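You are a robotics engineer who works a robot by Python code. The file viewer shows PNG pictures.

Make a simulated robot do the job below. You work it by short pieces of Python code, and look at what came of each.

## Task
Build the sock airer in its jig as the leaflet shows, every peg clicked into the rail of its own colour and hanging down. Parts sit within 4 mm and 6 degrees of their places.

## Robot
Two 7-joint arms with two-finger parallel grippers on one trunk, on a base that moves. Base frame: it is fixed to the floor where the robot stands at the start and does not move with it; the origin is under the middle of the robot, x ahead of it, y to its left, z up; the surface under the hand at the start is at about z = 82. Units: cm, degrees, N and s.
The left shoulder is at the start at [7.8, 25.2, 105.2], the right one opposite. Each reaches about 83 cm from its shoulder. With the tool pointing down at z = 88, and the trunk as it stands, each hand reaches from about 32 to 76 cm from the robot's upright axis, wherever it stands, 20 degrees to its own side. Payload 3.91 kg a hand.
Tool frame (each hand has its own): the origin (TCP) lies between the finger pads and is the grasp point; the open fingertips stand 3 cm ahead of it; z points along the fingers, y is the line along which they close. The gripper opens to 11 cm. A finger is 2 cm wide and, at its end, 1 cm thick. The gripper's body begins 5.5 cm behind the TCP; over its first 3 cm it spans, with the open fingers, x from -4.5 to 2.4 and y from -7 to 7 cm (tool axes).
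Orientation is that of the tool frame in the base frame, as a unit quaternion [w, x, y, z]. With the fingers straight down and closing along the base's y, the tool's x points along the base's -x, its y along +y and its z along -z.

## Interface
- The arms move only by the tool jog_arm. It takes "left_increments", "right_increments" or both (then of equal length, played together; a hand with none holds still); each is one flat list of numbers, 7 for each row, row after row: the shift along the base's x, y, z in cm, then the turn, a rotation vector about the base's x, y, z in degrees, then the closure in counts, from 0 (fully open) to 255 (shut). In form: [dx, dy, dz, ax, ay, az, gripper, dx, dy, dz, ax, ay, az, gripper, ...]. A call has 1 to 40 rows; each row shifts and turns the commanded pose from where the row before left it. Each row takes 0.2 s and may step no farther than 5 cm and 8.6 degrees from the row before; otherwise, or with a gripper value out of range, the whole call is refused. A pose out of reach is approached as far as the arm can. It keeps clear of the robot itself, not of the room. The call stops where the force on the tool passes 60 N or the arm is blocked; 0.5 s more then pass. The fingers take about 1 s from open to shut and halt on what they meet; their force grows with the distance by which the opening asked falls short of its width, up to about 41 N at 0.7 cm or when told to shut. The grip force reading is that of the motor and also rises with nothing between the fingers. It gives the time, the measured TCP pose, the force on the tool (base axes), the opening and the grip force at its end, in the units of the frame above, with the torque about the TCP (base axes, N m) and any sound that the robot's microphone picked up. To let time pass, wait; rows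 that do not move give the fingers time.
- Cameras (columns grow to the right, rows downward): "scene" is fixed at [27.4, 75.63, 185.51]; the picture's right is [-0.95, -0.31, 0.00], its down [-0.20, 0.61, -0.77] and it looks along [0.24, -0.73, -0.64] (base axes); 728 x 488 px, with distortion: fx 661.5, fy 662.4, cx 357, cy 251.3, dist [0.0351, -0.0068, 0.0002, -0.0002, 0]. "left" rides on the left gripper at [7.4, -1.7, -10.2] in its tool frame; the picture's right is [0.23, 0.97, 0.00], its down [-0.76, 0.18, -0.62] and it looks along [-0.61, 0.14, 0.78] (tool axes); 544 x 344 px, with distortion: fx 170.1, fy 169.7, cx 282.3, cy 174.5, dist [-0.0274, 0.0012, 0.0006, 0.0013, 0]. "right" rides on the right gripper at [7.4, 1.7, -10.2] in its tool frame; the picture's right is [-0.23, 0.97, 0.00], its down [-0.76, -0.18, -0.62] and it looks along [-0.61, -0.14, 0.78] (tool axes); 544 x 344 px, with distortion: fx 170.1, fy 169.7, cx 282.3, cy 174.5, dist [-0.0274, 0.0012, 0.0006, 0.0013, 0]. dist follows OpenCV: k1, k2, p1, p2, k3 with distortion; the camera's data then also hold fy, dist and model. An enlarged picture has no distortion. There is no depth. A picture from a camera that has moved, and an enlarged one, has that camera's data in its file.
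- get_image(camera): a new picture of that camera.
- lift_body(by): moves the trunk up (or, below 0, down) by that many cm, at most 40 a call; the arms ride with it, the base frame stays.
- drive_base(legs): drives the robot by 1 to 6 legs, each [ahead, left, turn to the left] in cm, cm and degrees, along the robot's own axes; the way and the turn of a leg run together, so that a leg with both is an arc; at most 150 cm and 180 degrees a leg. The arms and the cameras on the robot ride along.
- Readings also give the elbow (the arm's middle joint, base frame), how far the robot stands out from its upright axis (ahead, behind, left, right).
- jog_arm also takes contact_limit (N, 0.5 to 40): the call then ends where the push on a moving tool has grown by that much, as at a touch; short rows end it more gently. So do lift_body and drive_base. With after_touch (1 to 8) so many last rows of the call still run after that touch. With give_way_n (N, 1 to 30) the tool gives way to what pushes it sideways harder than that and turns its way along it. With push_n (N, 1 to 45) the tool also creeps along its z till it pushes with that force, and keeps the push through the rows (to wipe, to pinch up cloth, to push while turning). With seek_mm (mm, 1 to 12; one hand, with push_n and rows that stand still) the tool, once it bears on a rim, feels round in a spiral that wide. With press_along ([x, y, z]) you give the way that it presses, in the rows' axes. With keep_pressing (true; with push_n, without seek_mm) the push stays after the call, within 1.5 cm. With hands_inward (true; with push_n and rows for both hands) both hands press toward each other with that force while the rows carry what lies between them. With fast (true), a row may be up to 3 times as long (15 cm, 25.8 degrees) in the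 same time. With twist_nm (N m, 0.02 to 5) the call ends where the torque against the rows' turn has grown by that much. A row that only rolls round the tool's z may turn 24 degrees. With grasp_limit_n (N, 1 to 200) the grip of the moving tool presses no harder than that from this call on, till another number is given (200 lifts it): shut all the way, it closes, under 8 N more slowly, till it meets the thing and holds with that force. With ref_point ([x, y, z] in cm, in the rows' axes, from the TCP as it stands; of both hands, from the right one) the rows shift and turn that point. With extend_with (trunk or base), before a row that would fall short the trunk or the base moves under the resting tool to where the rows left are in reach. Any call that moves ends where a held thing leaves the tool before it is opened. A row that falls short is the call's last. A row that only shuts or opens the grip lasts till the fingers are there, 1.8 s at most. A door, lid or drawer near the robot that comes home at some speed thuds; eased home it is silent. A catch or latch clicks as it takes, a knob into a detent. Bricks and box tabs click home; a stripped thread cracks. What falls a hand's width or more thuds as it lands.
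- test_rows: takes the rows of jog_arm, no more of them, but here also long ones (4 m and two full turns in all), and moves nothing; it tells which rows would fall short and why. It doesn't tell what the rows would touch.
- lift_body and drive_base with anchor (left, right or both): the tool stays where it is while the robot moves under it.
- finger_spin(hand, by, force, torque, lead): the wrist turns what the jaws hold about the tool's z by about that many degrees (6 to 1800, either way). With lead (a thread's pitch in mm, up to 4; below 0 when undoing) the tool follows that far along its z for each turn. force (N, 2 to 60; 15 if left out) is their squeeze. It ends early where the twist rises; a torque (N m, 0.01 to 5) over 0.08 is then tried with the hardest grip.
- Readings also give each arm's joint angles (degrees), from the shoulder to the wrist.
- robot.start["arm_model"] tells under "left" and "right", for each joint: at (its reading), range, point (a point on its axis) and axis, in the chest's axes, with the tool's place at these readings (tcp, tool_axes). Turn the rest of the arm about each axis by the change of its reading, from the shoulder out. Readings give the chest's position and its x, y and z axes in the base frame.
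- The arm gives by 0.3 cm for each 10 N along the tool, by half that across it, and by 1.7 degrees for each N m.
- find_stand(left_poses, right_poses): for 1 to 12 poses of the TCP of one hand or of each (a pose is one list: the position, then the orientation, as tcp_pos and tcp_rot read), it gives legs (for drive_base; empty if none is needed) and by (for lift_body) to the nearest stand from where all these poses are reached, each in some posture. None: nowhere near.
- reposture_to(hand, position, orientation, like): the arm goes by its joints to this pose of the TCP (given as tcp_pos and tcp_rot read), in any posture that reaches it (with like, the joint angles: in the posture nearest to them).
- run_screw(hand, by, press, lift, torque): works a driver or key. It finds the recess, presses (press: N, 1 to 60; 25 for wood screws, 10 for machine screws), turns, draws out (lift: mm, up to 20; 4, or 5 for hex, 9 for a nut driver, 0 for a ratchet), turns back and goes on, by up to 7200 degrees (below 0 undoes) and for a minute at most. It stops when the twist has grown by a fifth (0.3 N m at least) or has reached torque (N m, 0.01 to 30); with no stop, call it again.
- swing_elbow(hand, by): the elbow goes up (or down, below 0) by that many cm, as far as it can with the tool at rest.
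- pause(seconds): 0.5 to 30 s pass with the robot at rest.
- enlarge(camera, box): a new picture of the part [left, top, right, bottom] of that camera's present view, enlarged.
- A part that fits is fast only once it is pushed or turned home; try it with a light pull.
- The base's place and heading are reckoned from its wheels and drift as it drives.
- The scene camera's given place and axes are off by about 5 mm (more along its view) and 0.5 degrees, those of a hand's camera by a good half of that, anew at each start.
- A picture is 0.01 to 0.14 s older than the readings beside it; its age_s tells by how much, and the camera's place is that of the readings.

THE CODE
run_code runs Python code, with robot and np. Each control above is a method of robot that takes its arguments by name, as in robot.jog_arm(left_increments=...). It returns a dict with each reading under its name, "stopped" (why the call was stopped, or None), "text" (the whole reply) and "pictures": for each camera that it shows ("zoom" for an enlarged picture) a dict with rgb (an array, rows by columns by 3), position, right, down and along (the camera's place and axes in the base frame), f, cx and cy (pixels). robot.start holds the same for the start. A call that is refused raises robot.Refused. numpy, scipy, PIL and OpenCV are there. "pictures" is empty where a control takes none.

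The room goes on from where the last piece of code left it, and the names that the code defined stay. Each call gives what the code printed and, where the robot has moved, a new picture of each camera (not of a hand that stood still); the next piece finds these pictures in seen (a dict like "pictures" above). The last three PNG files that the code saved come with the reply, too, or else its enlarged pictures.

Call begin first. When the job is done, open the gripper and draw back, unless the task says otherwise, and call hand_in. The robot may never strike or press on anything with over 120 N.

Request:
begin()

```text
The code runs in /workdir/runs/start0.
time: 0.0
left_tcp_pos: [43.12, 3.13, 124.87]
left_tcp_rot: [0.0, 0.0, 1.0, -0.001]
left_wrist_force: [0.9, -0.5, 0.4]
left_torque: [0.02, -0.01, 0.01]
left_opening: 11.0
left_grip_force: 0.0
left_joint angles: [168.2, 9.0, -85.9, 66.7, -50.0, 115.2, -111.4]
left_elbow: [31.18, 27.18, 129.15]
right_tcp_pos: [28.86, -32.13, 123.43]
right_tcp_rot: [0.0, 0.0, 1.0, 0.0]
right_wrist_force: [0.4, -0.7, -0.1]
right_torque: [-0.03, -0.01, 0.0]
right_opening: 10.99
right_grip_force: 0.1
right_joint angles: [34.4, 127.3, 48.4, 106.0, -34.0, 114.9, -133.7]
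right_elbow: [9.15, -50.11, 127.36]
trunk travel left (down, up): [-31.5, 20.0]
robot x, y, heading: [-0.04, -0.02, -0.0]
stands out: [47.9, 31.3, 34.4, 58.3]
chest position: [6.17, -0.08, 106.35]
chest axes: [[0.8403, 0.0, -0.5421], [0.0, 1.0, 0.0], [0.5421, 0.0, 0.8403]]
at 0 s; pictures: scene, right, left
```

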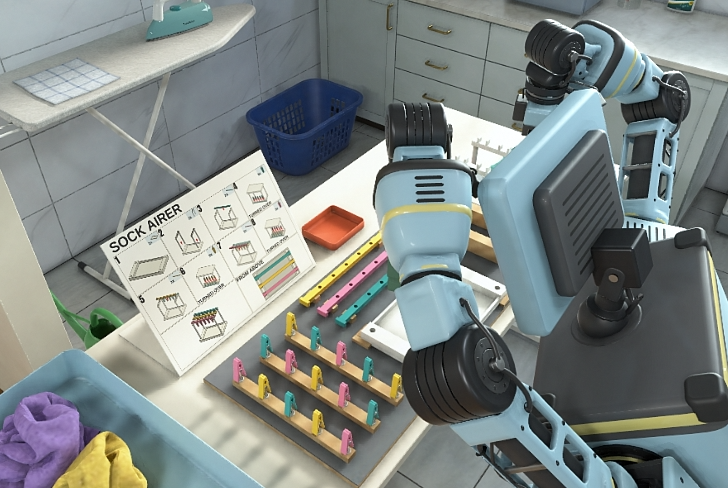

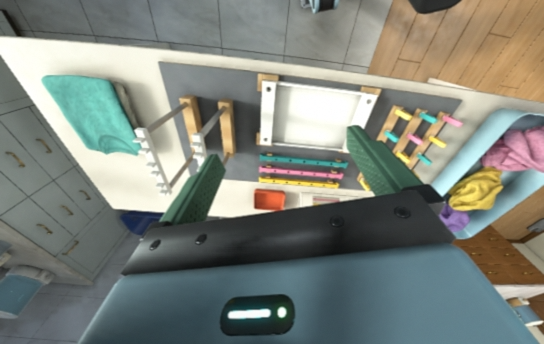

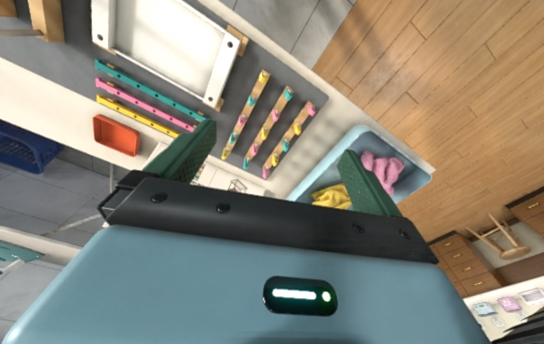

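```python
from PIL import Image
import cv2, os
def save(p,name):
    Image.fromarray(np.asarray(p['rgb'] if isinstance(p,dict) else p).astype(np.uint8)).save(name)
r=robot.enlarge(camera='scene',box=[95,145,325,380]); save(r['pictures']['zoom'],'a.png')
print(r['text']); print({k:(v if k!='rgb' else v.shape) for k,v in r['pictures']['zoom'].items()})
r=robot.enlarge(camera='scene',box=[105,195,215,290]); save(r['pictures']['zoom'],'b.png')
r=robot.enlarge(camera='scene',box=[190,165,300,260]); save(r['pictures']['zoom'],'c.png')
print(robot.start.keys()); print(robot.start['arm_model'])
```

```text
2.07 times; it has an f, cx and cy of its own
{'position': array([ 27.4 ,  75.63, 185.51]), 'right': array([-0.9502, -0.3117,  0.    ]), 'down': array([-0.2006,  0.6116, -0.7653]), 'along': array([ 0.2385, -0.7272, -0.6437]), 'f': 1369.6, 'cx': 666.7, 'cy': 219.6, 'age_s': 0.069, 'rgb': (485, 728, 3)}
dict_keys(['stopped', 'text', 'time', 'left_tcp_pos', 'left_tcp_rot', 'left_wrist_force', 'left_torque', 'left_opening', 'left_grip_force', 'left_joint angles', 'left_elbow', 'right_tcp_pos', 'right_tcp_rot', 'right_wrist_force', 'right_torque', 'right_opening', 'right_grip_force', 'right_joint angles', 'right_elbow', 'trunk travel left (down, up)', 'robot x, y, heading', 'stands out', 'chest position', 'chest axes', 'pictures', 'arm_model'])
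{'left': {'at': [168.17, 9.03, -85.95, 66.73, -50.01, 115.17, -111.35], 'range': [[-66.0, 170.0], [-23.0, 147.0], [-147.0, 147.0], [2.0, 144.0], [-164.0, 164.0], [-115.0, 115.0], [-172.0, 172.0]], 'point': [[2.0, 18.2, 0.0], [2.0, 25.2, 0.0], [4.02, 26.77, 9.65], [8.62, 27.47, 32.67], [9.68, 20.78, 40.41], [10.64, 3.18, 51.61], [13.62, 3.17, 46.99]], 'axis': [[0.0, -1.0, 0.0], [-0.9788, 0.0, 0.2049], [-0.2024, -0.157, -0.9666], [0.9786, -0.0698, -0.1936], [-0.0459, 0.8429, -0.5361], [0.7826, 0.3638, 0.5051], [-0.5423, 0.0002, 0.8402]], 'slides': [False, False, False, False, False, False, False], 'tcp': [20.94, 3.17, 35.64], 'tool_axes': [[-0.8402, 0.0003, -0.5423], [0.0003, 1.0, 0.0], [0.5423, -0.0002, -0.8402]]}, 'right': {'at': [34.42, 127.31, 48.43, 106.03, -34.0, 114.94, -133.66], 'range': [[-66.0, 170.0], [-23.0, 147.0], [-147.0, 147.0], [2.0, 144.0], [-164.0, 164.0], [-115.0, 115.0], [-172.0, 172.0]], 'point': [[2.0, -18.2, 0.0], [2.0, -25.2, 0.0], [-1.42, -33.14, 4.99], [-8.77, -50.31, 19.24], [-6.66, -45.78, 28.22], [-0.45, -32.09, 42.72], [2.54, -32.09, 38.1]], 'axis': [[0.0, -1.0, 0.0], [-0.825, 0.0, -0.5652], [-0.3426, -0.7954, 0.5], [-0.9155, 0.4021, 0.0125], [0.2974, 0.6554, 0.6942], [-0.6075, 0.6909, -0.392], [0.5425, 0.0003, -0.84]], 'slides': [False, False, False, False, False, False, False], 'tcp': [9.86, -32.09, 26.76], 'tool_axes': [[-0.84, 0.0007, -0.5425], [0.0004, 1.0, 0.0006], [0.5425, 0.0003, -0.84]]}}
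at 0 s; pictures: a.png, b.png, c.png
```

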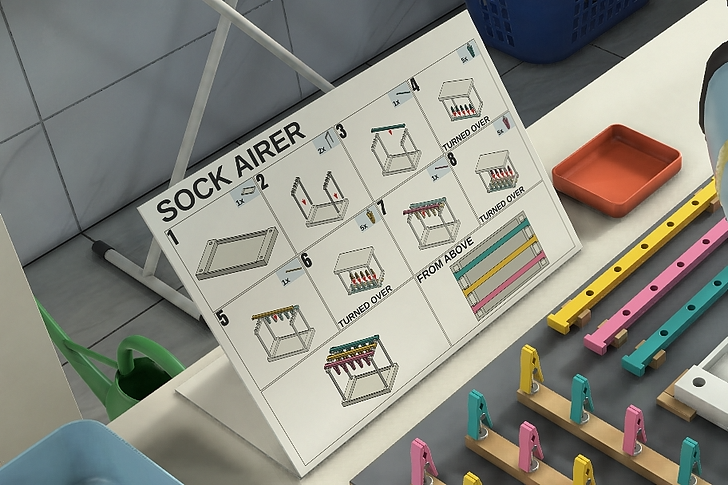

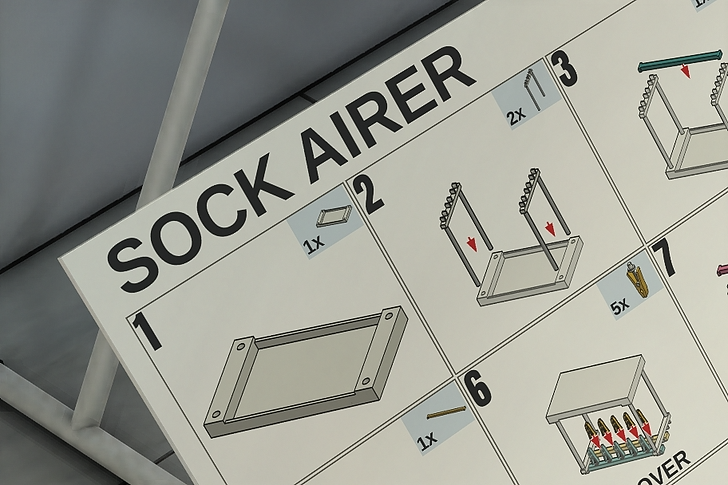

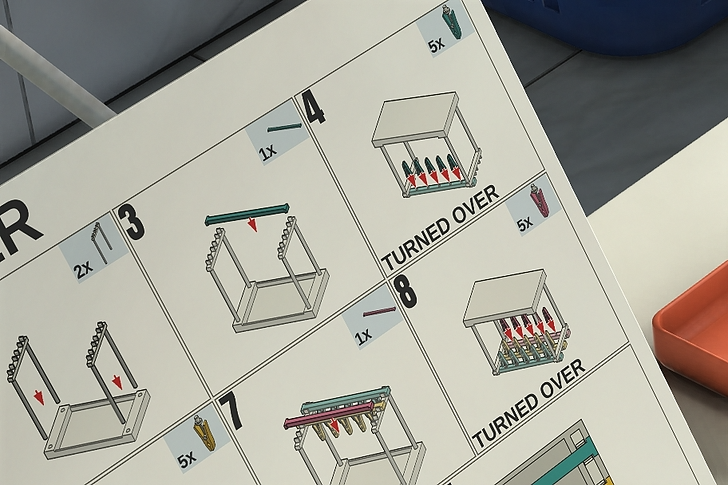

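```python
r=robot.enlarge(camera='scene',box=[140,280,240,360]); save(r['pictures']['zoom'],'a.png')
r=robot.enlarge(camera='scene',box=[220,205,320,305]); save(r['pictures']['zoom'],'b.png')
r=robot.enlarge(camera='scene',box=[215,295,425,475]); save(r['pictures']['zoom'],'c.png')
```

```text
at 0 s; pictures: a.png, b.png, c.png
```

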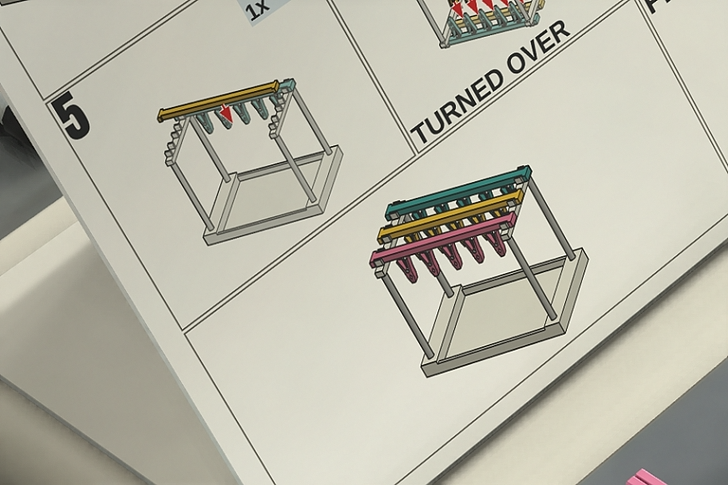

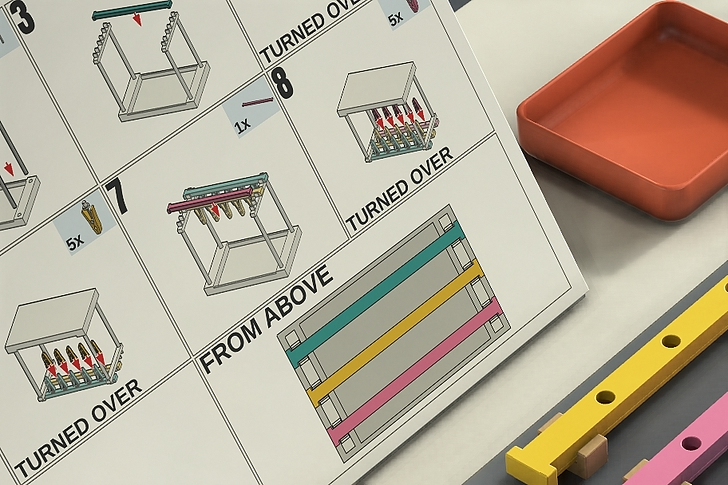

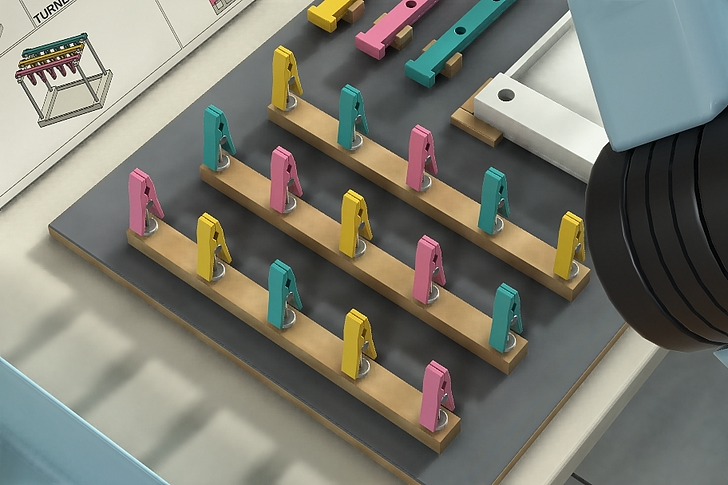

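```python
r=robot.enlarge(camera='right',box=[120,60,280,220]); save(r['pictures']['zoom'],'a.png')
r=robot.enlarge(camera='right',box=[240,60,400,220]); save(r['pictures']['zoom'],'b.png')
r=robot.enlarge(camera='scene',box=[280,200,520,370]); save(r['pictures']['zoom'],'c.png')
```

```text
at 0 s; pictures: a.png, b.png, c.png
```

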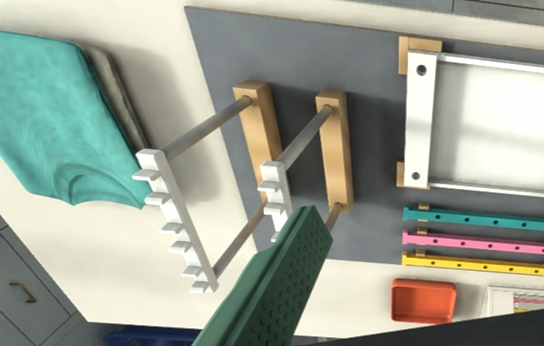

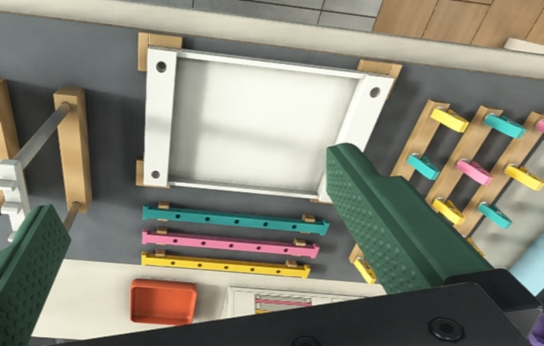

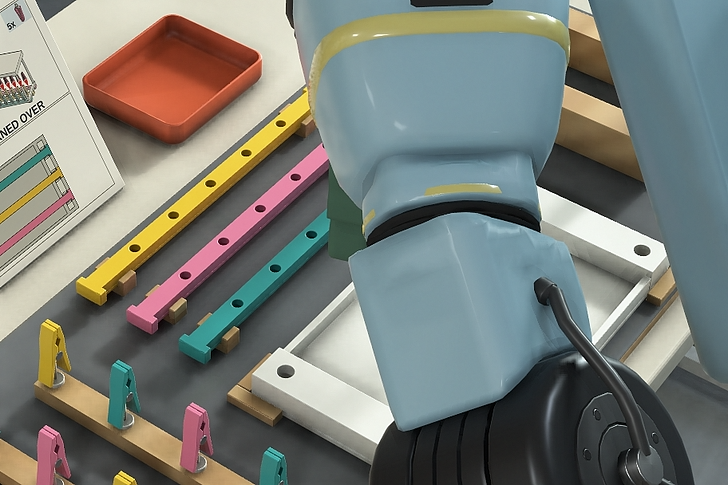

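```python
import time
from scipy.spatial.transform import Rotation as Rot
from scipy.optimize import least_squares
np.set_printoptions(precision=2,suppress=True,linewidth=160)
print({k:(v if k!='rgb' else v.shape) for k,v in robot.start['pictures']['right'].items()})
def ray(p,u,v):
    if 'dist' in p and p['dist'] is not None:
        K=np.array([[p['f'],0,p['cx']],[0,p.get('fy',p['f']),p['cy']],[0,0,1.]])
        x,y=cv2.undistortPoints(np.array([[[u,v]]],float),K,np.array(p['dist'],float))[0,0]
    else:
        x=(u-p['cx'])/p['f']; y=(v-p['cy'])/p.get('fy',p['f'])
    d=np.array(p['along'])+x*np.array(p['right'])+y*np.array(p['down'])
    return np.array(p['position'],float),d/np.linalg.norm(d)
def onz(p,u,v,z):
    o,d=ray(p,u,v); return o+d*(z-o[2])/d[2]
def proj(p,P):
    P=np.atleast_2d(np.array(P,float))-np.array(p['position'])
    c=np.stack([P@np.array(p['right']),P@np.array(p['down']),P@np.array(p['along'])],1)
    if 'dist' in p and p['dist'] is not None:
        K=np.array([[p['f'],0,p['cx']],[0,p.get('fy',p['f']),p['cy']],[0,0,1.]])
        return cv2.projectPoints(c,np.zeros(3),np.zeros(3),K,np.array(p['dist'],float))[0][:,0]
    return np.stack([p['cx']+p['f']*c[:,0]/c[:,2],p['cy']+p.get('fy',p['f'])*c[:,1]/c[:,2]],1)
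def tri(obs):
    A=np.zeros((3,3));b=np.zeros(3);rs=[]
    for p,u,v in obs:
        o,d=ray(p,u,v);M=np.eye(3)-np.outer(d,d);A+=M;b+=M@o;rs.append((o,M))
    X=np.linalg.solve(A,b)
    return X,[round(float(np.linalg.norm(M@(X-o))),2) for o,M in rs]
S0=robot.start['pictures']
sc=S0['scene'];rc=S0['right'];lc=S0['left']
print('base hole near-left',tri([(rc,370,101),(lc,230,43)]))
print('base hole far-left',tri([(sc,373,330),(lc,212,101)]))
print('base hole near-right',tri([(sc,497,287),(rc,269,91)]))
for n,uv in dict(fr=(267,141),).items(): print(n,onz(rc,*uv,85))
for n,uv in dict(p1=(237,378),p5=(347,450),q1=(291,334),q5=(396,396),teal=(341,323),yel=(305,301),leafL=(180,377),leafR=(315,265)).items(): print(n,onz(sc,*uv,84))
```

```text
{'position': array([ 21.54, -30.26, 133.79]), 'right': array([0.23, 0.97, 0.  ]), 'down': array([ 0.76, -0.18,  0.62]), 'along': array([ 0.61, -0.14, -0.78]), 'f': 170.1, 'cx': 282.3, 'cy': 174.5, 'fy': 169.7, 'dist': array([-0.03,  0.  ,  0.  ,  0.  ,  0.  ]), 'model': 'radial', 'age_s': 0.024, 'rgb': (344, 544, 3)}
base hole near-left (array([ 38.88, -10.31,  86.65]), [0.23, 0.23])
base hole far-left (array([ 53.52, -15.  ,  84.89]), [0.14, 0.14])
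base hole near-right (array([ 31.22, -36.11,  84.79]), [0.14, 0.14])
fr [ 45.1 -40.7  85. ]
p1 [75.24  4.4  84.  ]
p5 [49.83 12.85 84.  ]
q1 [69.72 -9.5  84.  ]
q5 [44.79 -1.04 84.  ]
teal [ 60.9  -15.68  84.  ]
yel [ 70.56 -19.47  84.  ]
leafL [85.84  7.58 84.  ]
leafR [ 72.75 -31.3   84.  ]
at 0 s; pictures: none, as the robot has not moved
```

```python
ST=dict(robot.start)
GR={'left':0,'right':0}
def upd(r):
    for k,v in r.items():
        if k not in('pictures','text'): ST[k]=v
    return r
def q2R(q): return Rot.from_quat([q[1],q[2],q[3],q[0]]).as_matrix()
def R2q(R):
    q=Rot.from_matrix(R).as_quat(); return [float(q[3]),float(q[0]),float(q[1]),float(q[2])]
def pose(h): return np.array(ST[h+'_tcp_pos'],float),q2R(ST[h+'_tcp_rot'])
def unit(v): v=np.array(v,float); return v/np.linalg.norm(v)
def Rzx(z,x):
    z=unit(z);x=np.array(x,float);x=unit(x-z*(x@z));return np.stack([x,np.cross(z,x),z],1)
def rotv(v): return Rot.from_rotvec(np.radians(np.array(v,float))).as_matrix()
def seg(p0,R0,p1,R1,g,step=3.5,astep=7,n=None):
    dp=np.array(p1,float)-p0; rv=np.degrees(Rot.from_matrix(R1@R0.T).as_rotvec())
    if n is None: n=int(max(1,np.ceil(np.linalg.norm(dp)/step),np.ceil(np.linalg.norm(rv)/astep)))
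    return [list(dp/n)+list(rv/n)+[g] for i in range(n)]
def path(h,wps,step=3.5,astep=7,g=None):
    p,R=pose(h);rows=[]
    if g is None:g=GR[h]
    for w in wps:
        p1=p if w[0] is None else np.array(w[0],float); R1=R if (len(w)<2 or w[1] is None) else w[1]
        rows+=seg(p,R,p1,R1,g,step,astep);p,R=p1,R1
    return rows
def flat(rows): return [float(x) for r in rows for x in r]
def brief(h,r=None):
    r=r or ST
    print(h,'t=%.1f'%r['time'],'pos',np.array(r[h+'_tcp_pos']),'F',np.array(r[h+'_wrist_force']),'T',np.array(r[h+'_torque']),'open',r[h+'_opening'],'gf',r[h+'_grip_force'],'q',np.round(r[h+'_joint angles']).astype(int).tolist(),'stop',r.get('stopped'))
def extra(r):
    ks=('time:','left_','right_','trunk travel','robot x','stands out','chest ')
    L=[l for l in r['text'].split('\n') if l.strip() and not l.startswith(ks)]
    if L: print('   >>',' | '.join(L))
def jog(h,rows,quiet=False,**kw):
    r=None
    for i in range(0,len(rows),40):
        r=upd(robot.jog_arm(**{h+'_increments':flat(rows[i:i+40])},**kw))
        GR[h]=rows[min(i+40,len(rows))-1][6]
        extra(r)
        if r['stopped']: break
    if not quiet or r['stopped']: brief(h,r)
    return r
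def go(h,wps,step=3.5,astep=7,g=None,quiet=False,**kw): return jog(h,path(h,wps,step,astep,g),quiet,**kw)
def test(h,wps):
    r=robot.test_rows(**{h+'_increments':flat(path(h,wps,step=500,astep=170))}); print(r['text']); return r
def zoom(cam,box,name=None):
    p=robot.enlarge(camera=cam,box=[int(round(b)) for b in box])['pictures']['zoom']
    if name: save(p,name)
    return p
for uv in [(20,40),(150,47),(300,59),(420,80)]: print('edge',onz(rc,*uv,81))
for uv in [(160,62),(460,100)]: print('board',onz(rc,*uv,82))
for uv in [(189,103),(224,106),(229,151)]: print('holder',onz(rc,*uv,85))
for uv in [(430,427),(385,487)]: print('edge sc',onz(sc,*uv,81))
print(test('left',[([50,10,115],Rzx([0,0,-1],[-1,0.3,0]))]).keys())
```

```text
edge [  3.96 -95.47  81.  ]
edge [ 14.5 -63.1  81. ]
edge [ 26.18 -26.6   81.  ]
edge [38.3   5.39 81.  ]
board [ 18.07 -62.06  82.  ]
board [46.2  17.93 82.  ]
holder [ 28.77 -58.53  85.  ]
holder [ 31.86 -49.37  85.  ]
holder [ 45.72 -54.01  85.  ]
edge sc [37.39  1.55 81.  ]
edge sc [41.95 15.8  81.  ]
every row is in reach
dict_keys(['stopped', 'text', 'every row is in reach', 'pictures'])
at 0 s; pictures: scene
```

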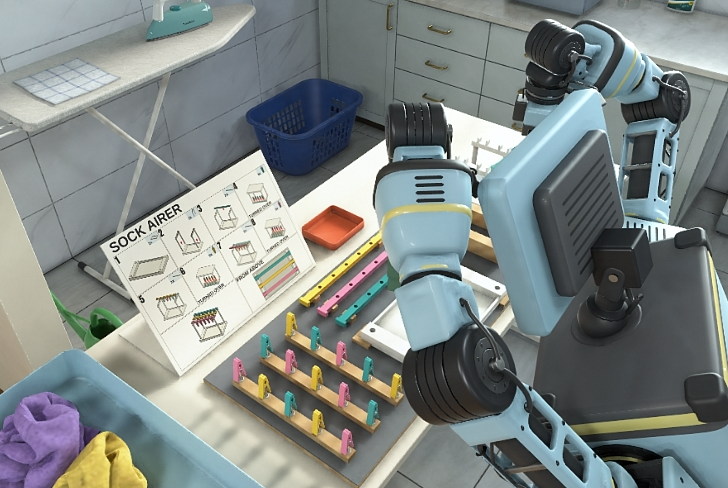

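```python
r=upd(robot.drive_base(legs=[[0,0,-18.8],[0,-5,0]])); print(r['text'])
```

```text
time: 2.3
left_tcp_pos: [40.44, -15.04, 125.0]
left_tcp_rot: [0.0, 0.159, 0.987, -0.001]
left_wrist_force: [0.4, 0.0, 0.4]
left_torque: [-0.01, 0.01, -0.02]
left_opening: 11.0
left_grip_force: 0.1
left_joint angles: [168.2, 9.1, -86.0, 66.7, -50.0, 115.2, -111.4]
left_elbow: [36.73, 11.81, 128.98]
right_tcp_pos: [16.02, -43.97, 123.61]
right_tcp_rot: [0.0, 0.159, 0.987, 0.001]
right_wrist_force: [0.3, 0.3, 0.7]
right_torque: [-0.04, 0.03, 0.02]
right_opening: 10.99
right_grip_force: 0.1
right_joint angles: [34.4, 127.3, 48.4, 106.0, -34.0, 114.9, -133.7]
right_elbow: [-8.53, -55.0, 127.35]
trunk travel left (down, up): [-31.5, 20.0]
robot x, y, heading: [-1.58, -4.31, -18.3]
stands out: [47.9, 31.3, 34.5, 58.2]
chest position: [4.41, -6.45, 106.37]
chest axes: [[0.7977, -0.2643, -0.5421], [0.3141, 0.9494, -0.0008], [0.5149, -0.1696, 0.8403]]
at 2 s; pictures: scene, right, left
```

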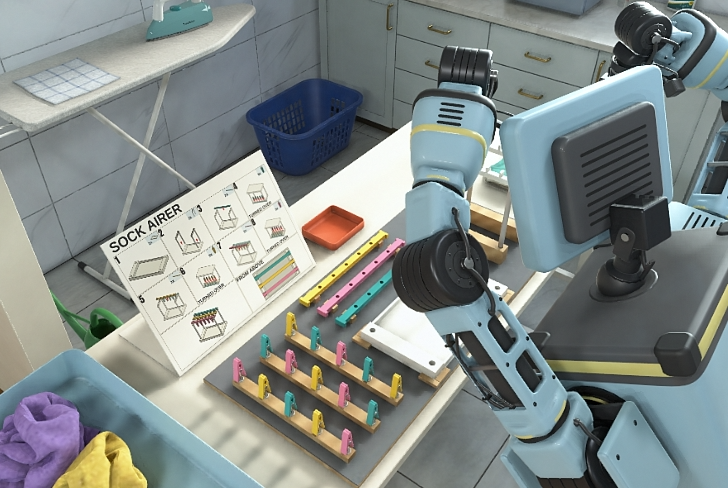

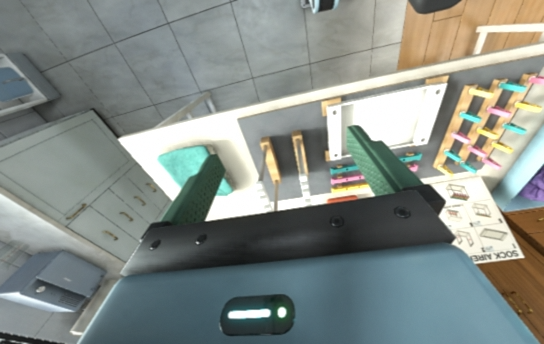

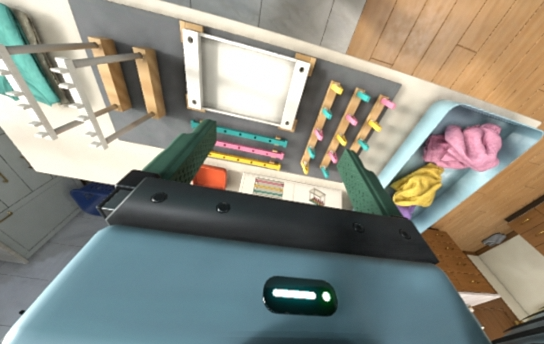

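```python
PSI=-18.5
TW=rotv([0,0,PSI])
def pose(h): return TW.T@np.array(ST[h+'_tcp_pos'],float),TW.T@q2R(ST[h+'_tcp_rot'])
def force(h,r=None): return TW.T@np.array((r or ST)[h+'_wrist_force'],float)
def torque(h,r=None): return TW.T@np.array((r or ST)[h+'_torque'],float)
def flat(rows): return [float(x) for r in rows for x in list(TW@np.array(r[:3],float))+list(TW@np.array(r[3:6],float))+[r[6]]]
def brief(h,r=None):
    r=r or ST
    R=TW.T@q2R(r[h+'_tcp_rot'])
    print(h,'t=%.1f'%r['time'],'pos',TW.T@np.array(r[h+'_tcp_pos']),'z',R[:,2],'F',force(h,r).round(1),'T',torque(h,r),'open',r[h+'_opening'],'gf',r[h+'_grip_force'],'q',np.round(r[h+'_joint angles']).astype(int).tolist(),'stop',r.get('stopped'))
def W(p,h=None):
    q=dict(p)
    for k in('position','right','down','along'): q[k]=TW.T@np.array(p[k],float)
    if h in('left','right'): q['hand']=h; q['tp'],q['tR']=pose(h)
    return q
def zoom(cam,box,name=None):
    p=W(robot.enlarge(camera=cam,box=[int(round(b)) for b in box])['pictures']['zoom'],cam)
    if name: save(p,name)
    return p
def snap(cam,name=None):
    p=W(robot.get_image(camera=cam)['pictures'][cam],cam)
    if name: save(p,name)
    return p
def Rd(pitch=0,yaw=0,roll=0):
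    # tool down, tilted forward by pitch, turned by yaw about vertical; camera on the robot's side
    R=Rzx([0,0,-1],[-1,0,0])
    return rotv([0,0,yaw])@rotv([0,-pitch,0])@R@rotv([0,0,roll])
brief('left');brief('right')
test('left',[([52,18,108],Rd(0))]);test('right',[([45,-36,120],Rd(0))])
go('left',[([50,16,120],Rd(0)),([54,18,104],Rd(0))])
go('right',[([48,-36,122],Rd(0))])
```

```text
left t=2.3 pos [ 43.12  -1.43 125.  ] z [ 0. -0. -1.] F [0.4 0.1 0.4] T [-0.01  0.01 -0.02] open 11.0 gf 0.1 q [168, 9, -86, 67, -50, 115, -111] stop None
right t=2.3 pos [ 29.14 -36.61 123.61] z [-0.  0. -1.] F [0.2 0.4 0.7] T [-0.05  0.02  0.02] open 10.99 gf 0.1 q [34, 127, 48, 106, -34, 115, -134] stop None
every row is in reach
every row is in reach
   >> left joints allow a turn about the tool's z of: [40.0, -310.0]
left t=5.0 pos [ 53.74  17.73 104.21] z [ 0.  0. -1.] F [-0.4 -0.   0. ] T [-0.01 -0.01  0.  ] open 11.0 gf 0.0 q [149, 40, -98, 90, -70, 99, -129] stop None
   >> right joints allow a turn about the tool's z of: [320.0, -20.0]
right t=6.7 pos [ 48.01 -36.06 122.01] z [-0.  0. -1.] F [0.1 0.  0.3] T [-0.01 -0.03 -0.02] open 10.99 gf 0.0 q [9, 145, 46, 76, -43, 106, -153] stop None
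at 7 s; pictures: scene, right, left
```

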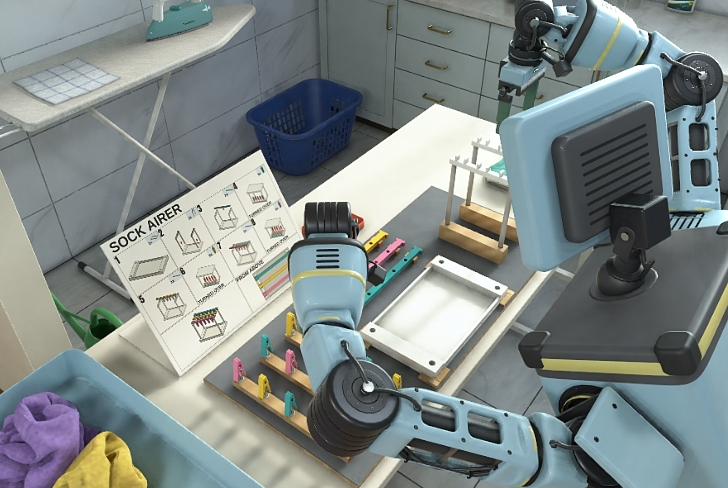

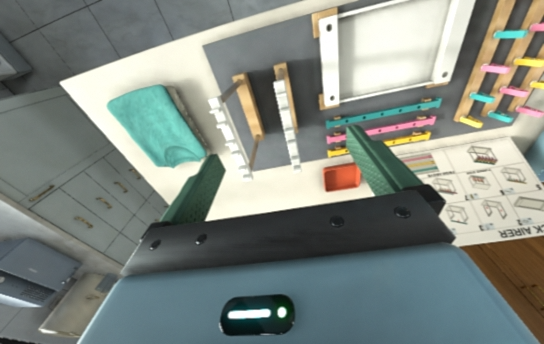

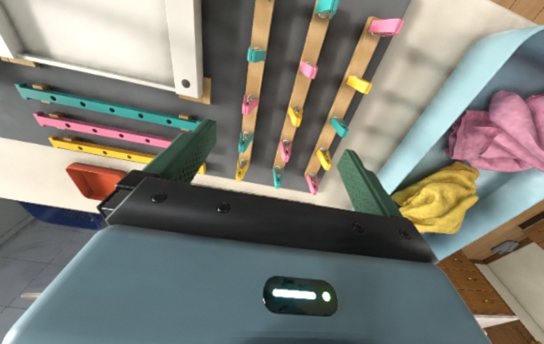

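```python
r=upd(robot.pause(seconds=0.5));brief('left');brief('right')
z1=zoom('left',[270,10,410,110],'a.png')
z2=zoom('scene',[425,125,545,275],'b.png')
z3=zoom('right',[190,55,330,190],'c.png')
```

```text
left t=7.2 pos [ 53.69  17.74 104.18] z [ 0.  0. -1.] F [ 0.3 -0.6 -0.8] T [ 0.   -0.04  0.03] open 11.0 gf 0.1 q [149, 40, -98, 91, -70, 99, -129] stop None
right t=7.2 pos [ 48.03 -35.99 122.03] z [-0.  0. -1.] F [-0.3 -0.9 -0.2] T [-0.02  0.   -0.01] open 10.99 gf 0.1 q [9, 145, 46, 77, -43, 106, -153] stop None
at 7 s; pictures: scene, a.png, b.png, c.png
```

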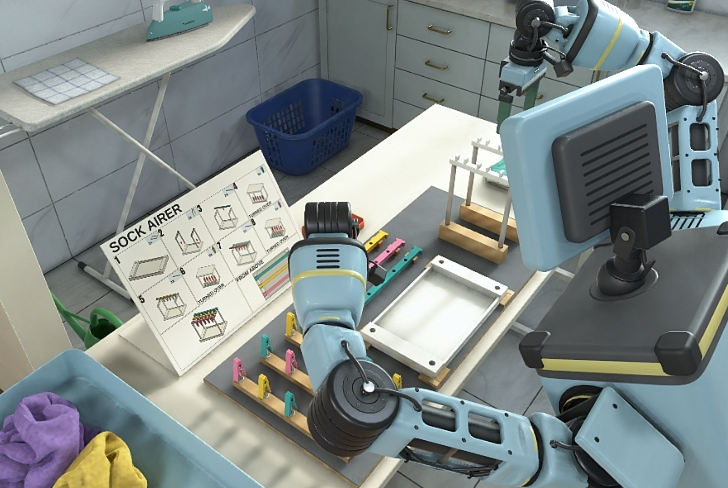

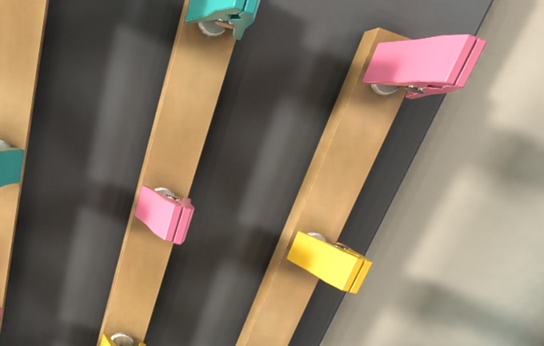

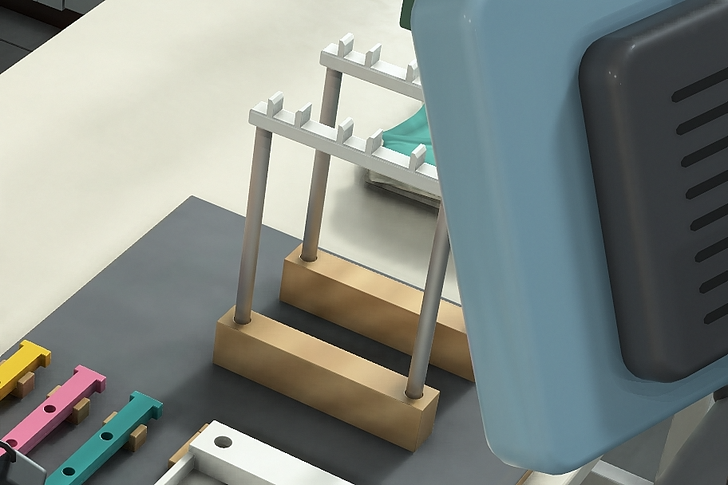

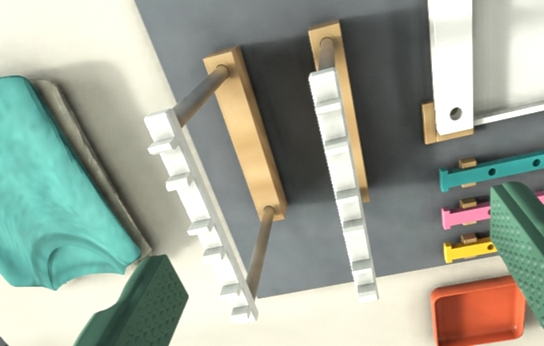

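```python
z4=zoom('scene',[225,325,305,400],'a.png')
z5=zoom('scene',[180,300,240,350],'b.png')
z6=zoom('scene',[350,245,530,395],'c.png')
```

```text
at 7 s; pictures: a.png, b.png, c.png
```

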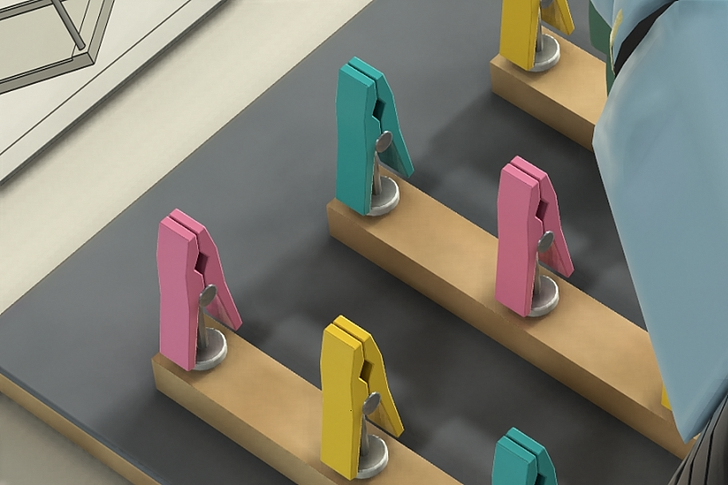

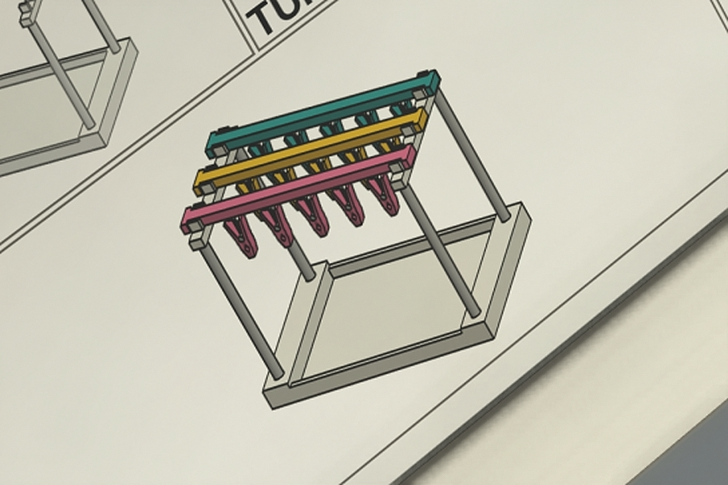

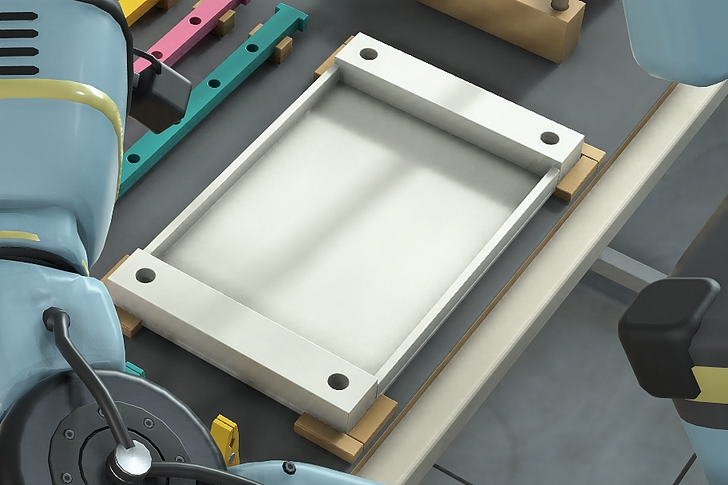

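```python
def ortho(p,u0,u1,v0,v1,z,s=30,name=None,grid=1):
    # top view: +u up, +v left
    H=int((u1-u0)*s);Wd=int((v1-v0)*s)
    uu,vv=np.meshgrid(u1-(np.arange(H)+.5)/s,v1-(np.arange(Wd)+.5)/s,indexing='ij')
    P=np.stack([uu.ravel(),vv.ravel(),np.full(uu.size,z)],1)
    px=proj(p,P).reshape(H,Wd,2).astype(np.float32)
    im=cv2.remap(np.ascontiguousarray(p['rgb']).astype(np.uint8),px[...,0],px[...,1],cv2.INTER_CUBIC)
    if grid:
        ov=im.copy()
        for u in np.arange(np.ceil(u0/grid)*grid,u1,grid):
            y=int((u1-u)*s);cv2.line(ov,(0,y),(Wd,y),(255,0,0),1);cv2.putText(im,'%g'%u,(2,y-2),0,0.35,(255,0,0),1);cv2.putText(ov,'%g'%u,(2,y-2),0,0.35,(255,0,0),1)
        for v in np.arange(np.ceil(v0/grid)*grid,v1,grid):
            x=int((v1-v)*s);cv2.line(ov,(x,0),(x,H),(255,0,0),1);cv2.putText(im,'%g'%v,(x+2,10),0,0.35,(255,0,0),1);cv2.putText(ov,'%g'%v,(x+2,10),0,0.35,(255,0,0),1)
        im=cv2.addWeighted(im,0.7,ov,0.3,0)
    if name: save(im,name)
    return im
go('left',[([54,-8,108],Rd(0))])
r=upd(robot.pause(seconds=0.5));brief('left')
pa=snap('left'); 
pz=zoom('left',[130,0,400,170],'a.png')
ortho(pz,36,76,-30,10,84.8,20,'b.png',2);
```

```text
>> left joints allow a turn about the tool's z of: [50.0, -300.0]
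left t=9.3 pos [ 54.06  -7.68 107.68] z [-0.  0. -1.] F [-0.1 -0.8  0.8] T [-0.02  0.03  0.01] open 11.0 gf 0.0 q [151, 0, -95, 60, -63, 99, -119] stop None
left t=9.8 pos [ 54.05  -7.71 107.69] z [-0.  0. -1.] F [ 0.2 -0.2  0.1] T [-0.03 -0.   -0.01] open 11.0 gf 0.1 q [151, 0, -95, 60, -63, 99, -119] stop None
at 10 s; pictures: scene, left, a.png, b.png
```

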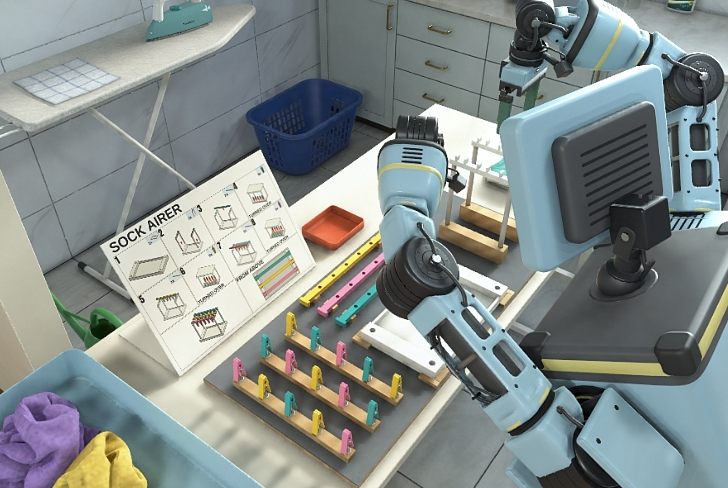

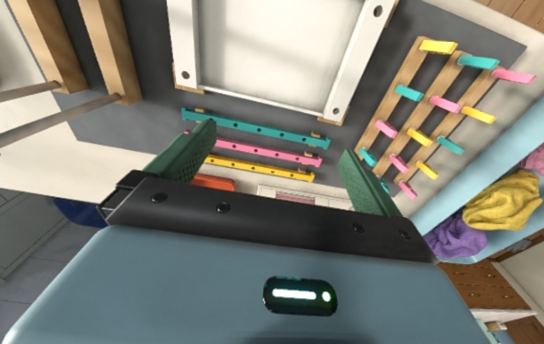

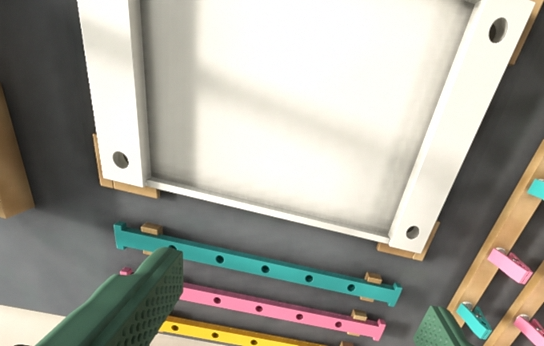

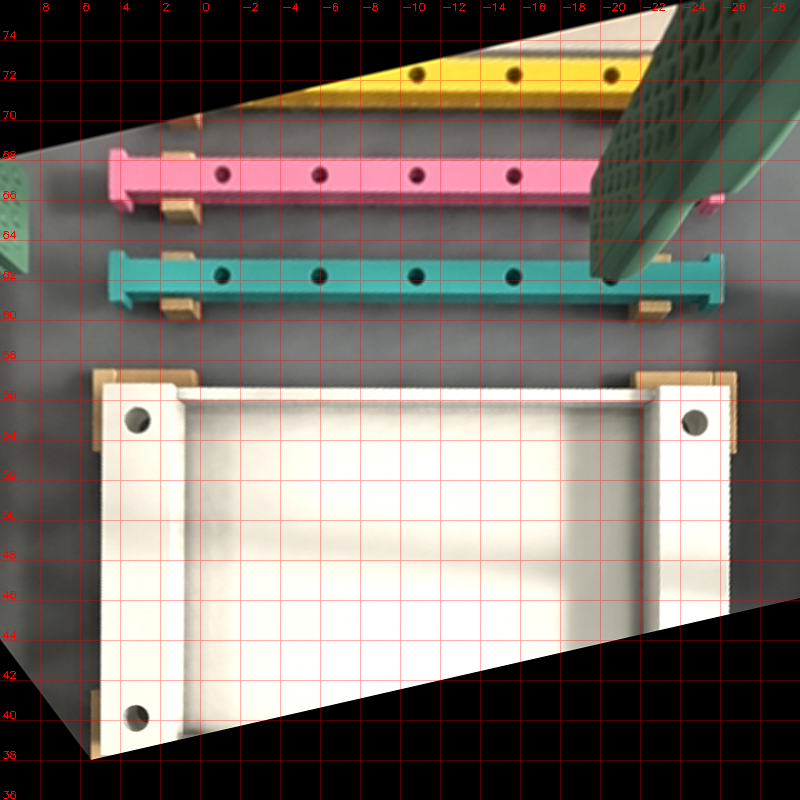

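```python
go('left',[([50,14,112],Rd(0))])
go('right',[([50,-18,118],Rd(0))])
r=upd(robot.pause(seconds=0.5));brief('left');brief('right')
```

```text
>> left joints allow a turn about the tool's z of: [50.0, -300.0]
left t=11.7 pos [ 50.19  13.84 111.92] z [ 0. -0. -1.] F [-0.9 -0.1 -0.7] T [-0.03 -0.02  0.05] open 11.0 gf 0.1 q [156, 34, -93, 88, -62, 106, -123] stop None
   >> right hand out of reach, approached as far as the arm can: row 4 (row 4: joint 2, 6 at its end (1 is at the shoulder); short by 1.7 cm and 0.0 degrees) | right joints allow a turn about the tool's z of: [300.0, -40.0]
right t=13.0 pos [ 49.16 -25.78 119.62] z [ 0.  0. -1.] F [ 0.4 -1.   0.1] T [-0.    0.03 -0.01] open 10.99 gf 0.0 q [-17, 147, 88, 79, -59, 115, -128] stop None
left t=13.5 pos [ 50.19  13.83 111.91] z [ 0.  0. -1.] F [ 0.4 -1.  -0.6] T [ 0.   -0.01 -0.01] open 11.0 gf 0.0 q [156, 34, -93, 88, -62, 106, -123] stop None
right t=13.5 pos [ 49.17 -25.77 119.63] z [-0. -0. -1.] F [-0.1  0.7  1. ] T [0.04 0.   0.01] open 10.99 gf 0.0 q [-17, 147, 88, 79, -59, 115, -128] stop None
at 14 s; pictures: scene, right, left
```

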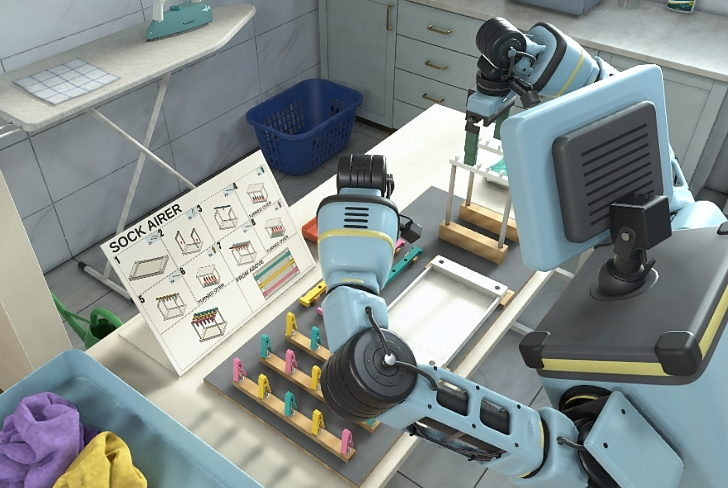

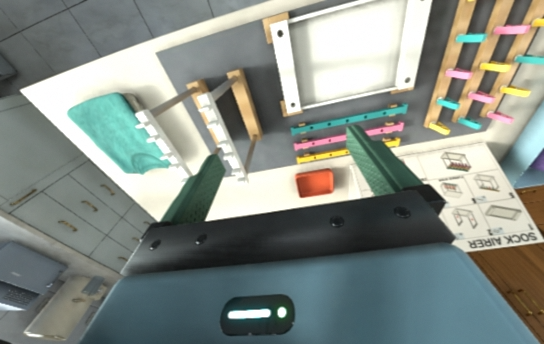

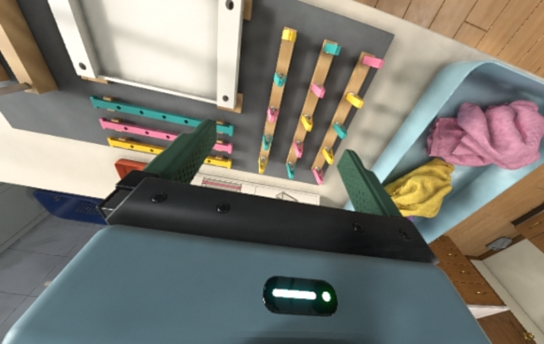

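```python
AM=robot.start['arm_model']
def chest():
    return TW.T@np.array(ST['chest position'],float), TW.T@np.array(ST['chest axes'],float).T
def fk_c(h,q,full=False):
    m=AM[h];R=np.eye(3);t=np.zeros(3);pts=[]
    for i in range(7):
        a=np.array(m['axis'][i]);a=a/np.linalg.norm(a);p=np.array(m['point'][i])
        pts.append(R@p+t)
        Ri=Rot.from_rotvec(a*np.radians(q[i]-m['at'][i])).as_matrix()
        t=t+R@(p-Ri@p);R=R@Ri
    out=(R@np.array(m['tcp'])+t, R@np.array(m['tool_axes']).T)
    return out+(np.array(pts),) if full else out
def fk(h,q,ch=None):
    c,C=ch or chest();p,R,pts=fk_c(h,q,True);return c+C@p,C@R,c+pts@C.T
def qn(h): return np.array(ST[h+'_joint angles'],float)
for h in('left','right'):
    p,R,pts=fk(h,qn(h));print(p,pose(h)[0],np.abs(R-pose(h)[1]).max(),pts[3],TW.T@np.array(ST[h+'_elbow']))
r=upd(robot.lift_body(by=15));print(r['text']);print(chest())
```

```text
[ 50.21  13.69 111.94] [ 50.19  13.83 111.91] 0.00137058511521948 [ 32.11  36.74 121.23] [ 32.08  36.85 121.17]
[ 49.18 -25.76 119.63] [ 49.17 -25.77 119.63] 0.0024553112568592612 [ 30.53 -45.71 124.22] [ 30.65 -45.75 124.14]
time: 15.9
left_tcp_pos: [52.3, -2.82, 126.98]
left_tcp_rot: [-0.001, 0.158, 0.987, -0.001]
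left_wrist_force: [0.3, -0.3, -0.1]
left_torque: [0.04, 0.02, 0.02]
left_opening: 11.0
left_grip_force: 0.1
left_joint angles: [128.8, 30.0, -77.5, 79.1, -75.2, 115.1, -125.5]
left_elbow: [41.22, 22.78, 132.3]
right_tcp_pos: [30.86, -37.58, 144.34]
right_tcp_rot: [0.115, 0.16, 0.98, -0.016]
right_wrist_force: [-0.1, 0.4, -0.3]
right_torque: [0.0, 0.01, 0.01]
right_opening: 10.99
right_grip_force: 0.1
right_joint angles: [-18.8, 146.6, 88.2, 78.8, -59.3, 115.0, -127.8]
right_elbow: [6.3, -50.64, 144.55]
trunk travel left (down, up): [-46.5, 5.0]
robot x, y, heading: [-1.58, -4.34, -18.3]
stands out: [55.7, 28.0, 46.8, 47.9]
chest position: [0.53, -5.24, 121.45]
chest axes: [[0.902, -0.2985, -0.3119], [0.3141, 0.9494, 0.0], [0.2961, -0.0979, 0.9501]]
the right hand was carried 7.9 cm aside
(array([  2.17,  -4.8 , 121.45]), array([[ 0.95, -0.  ,  0.31],
       [ 0.  ,  1.  ,  0.  ],
       [-0.31,  0.  ,  0.95]]))
at 16 s; pictures: scene, right, left
```

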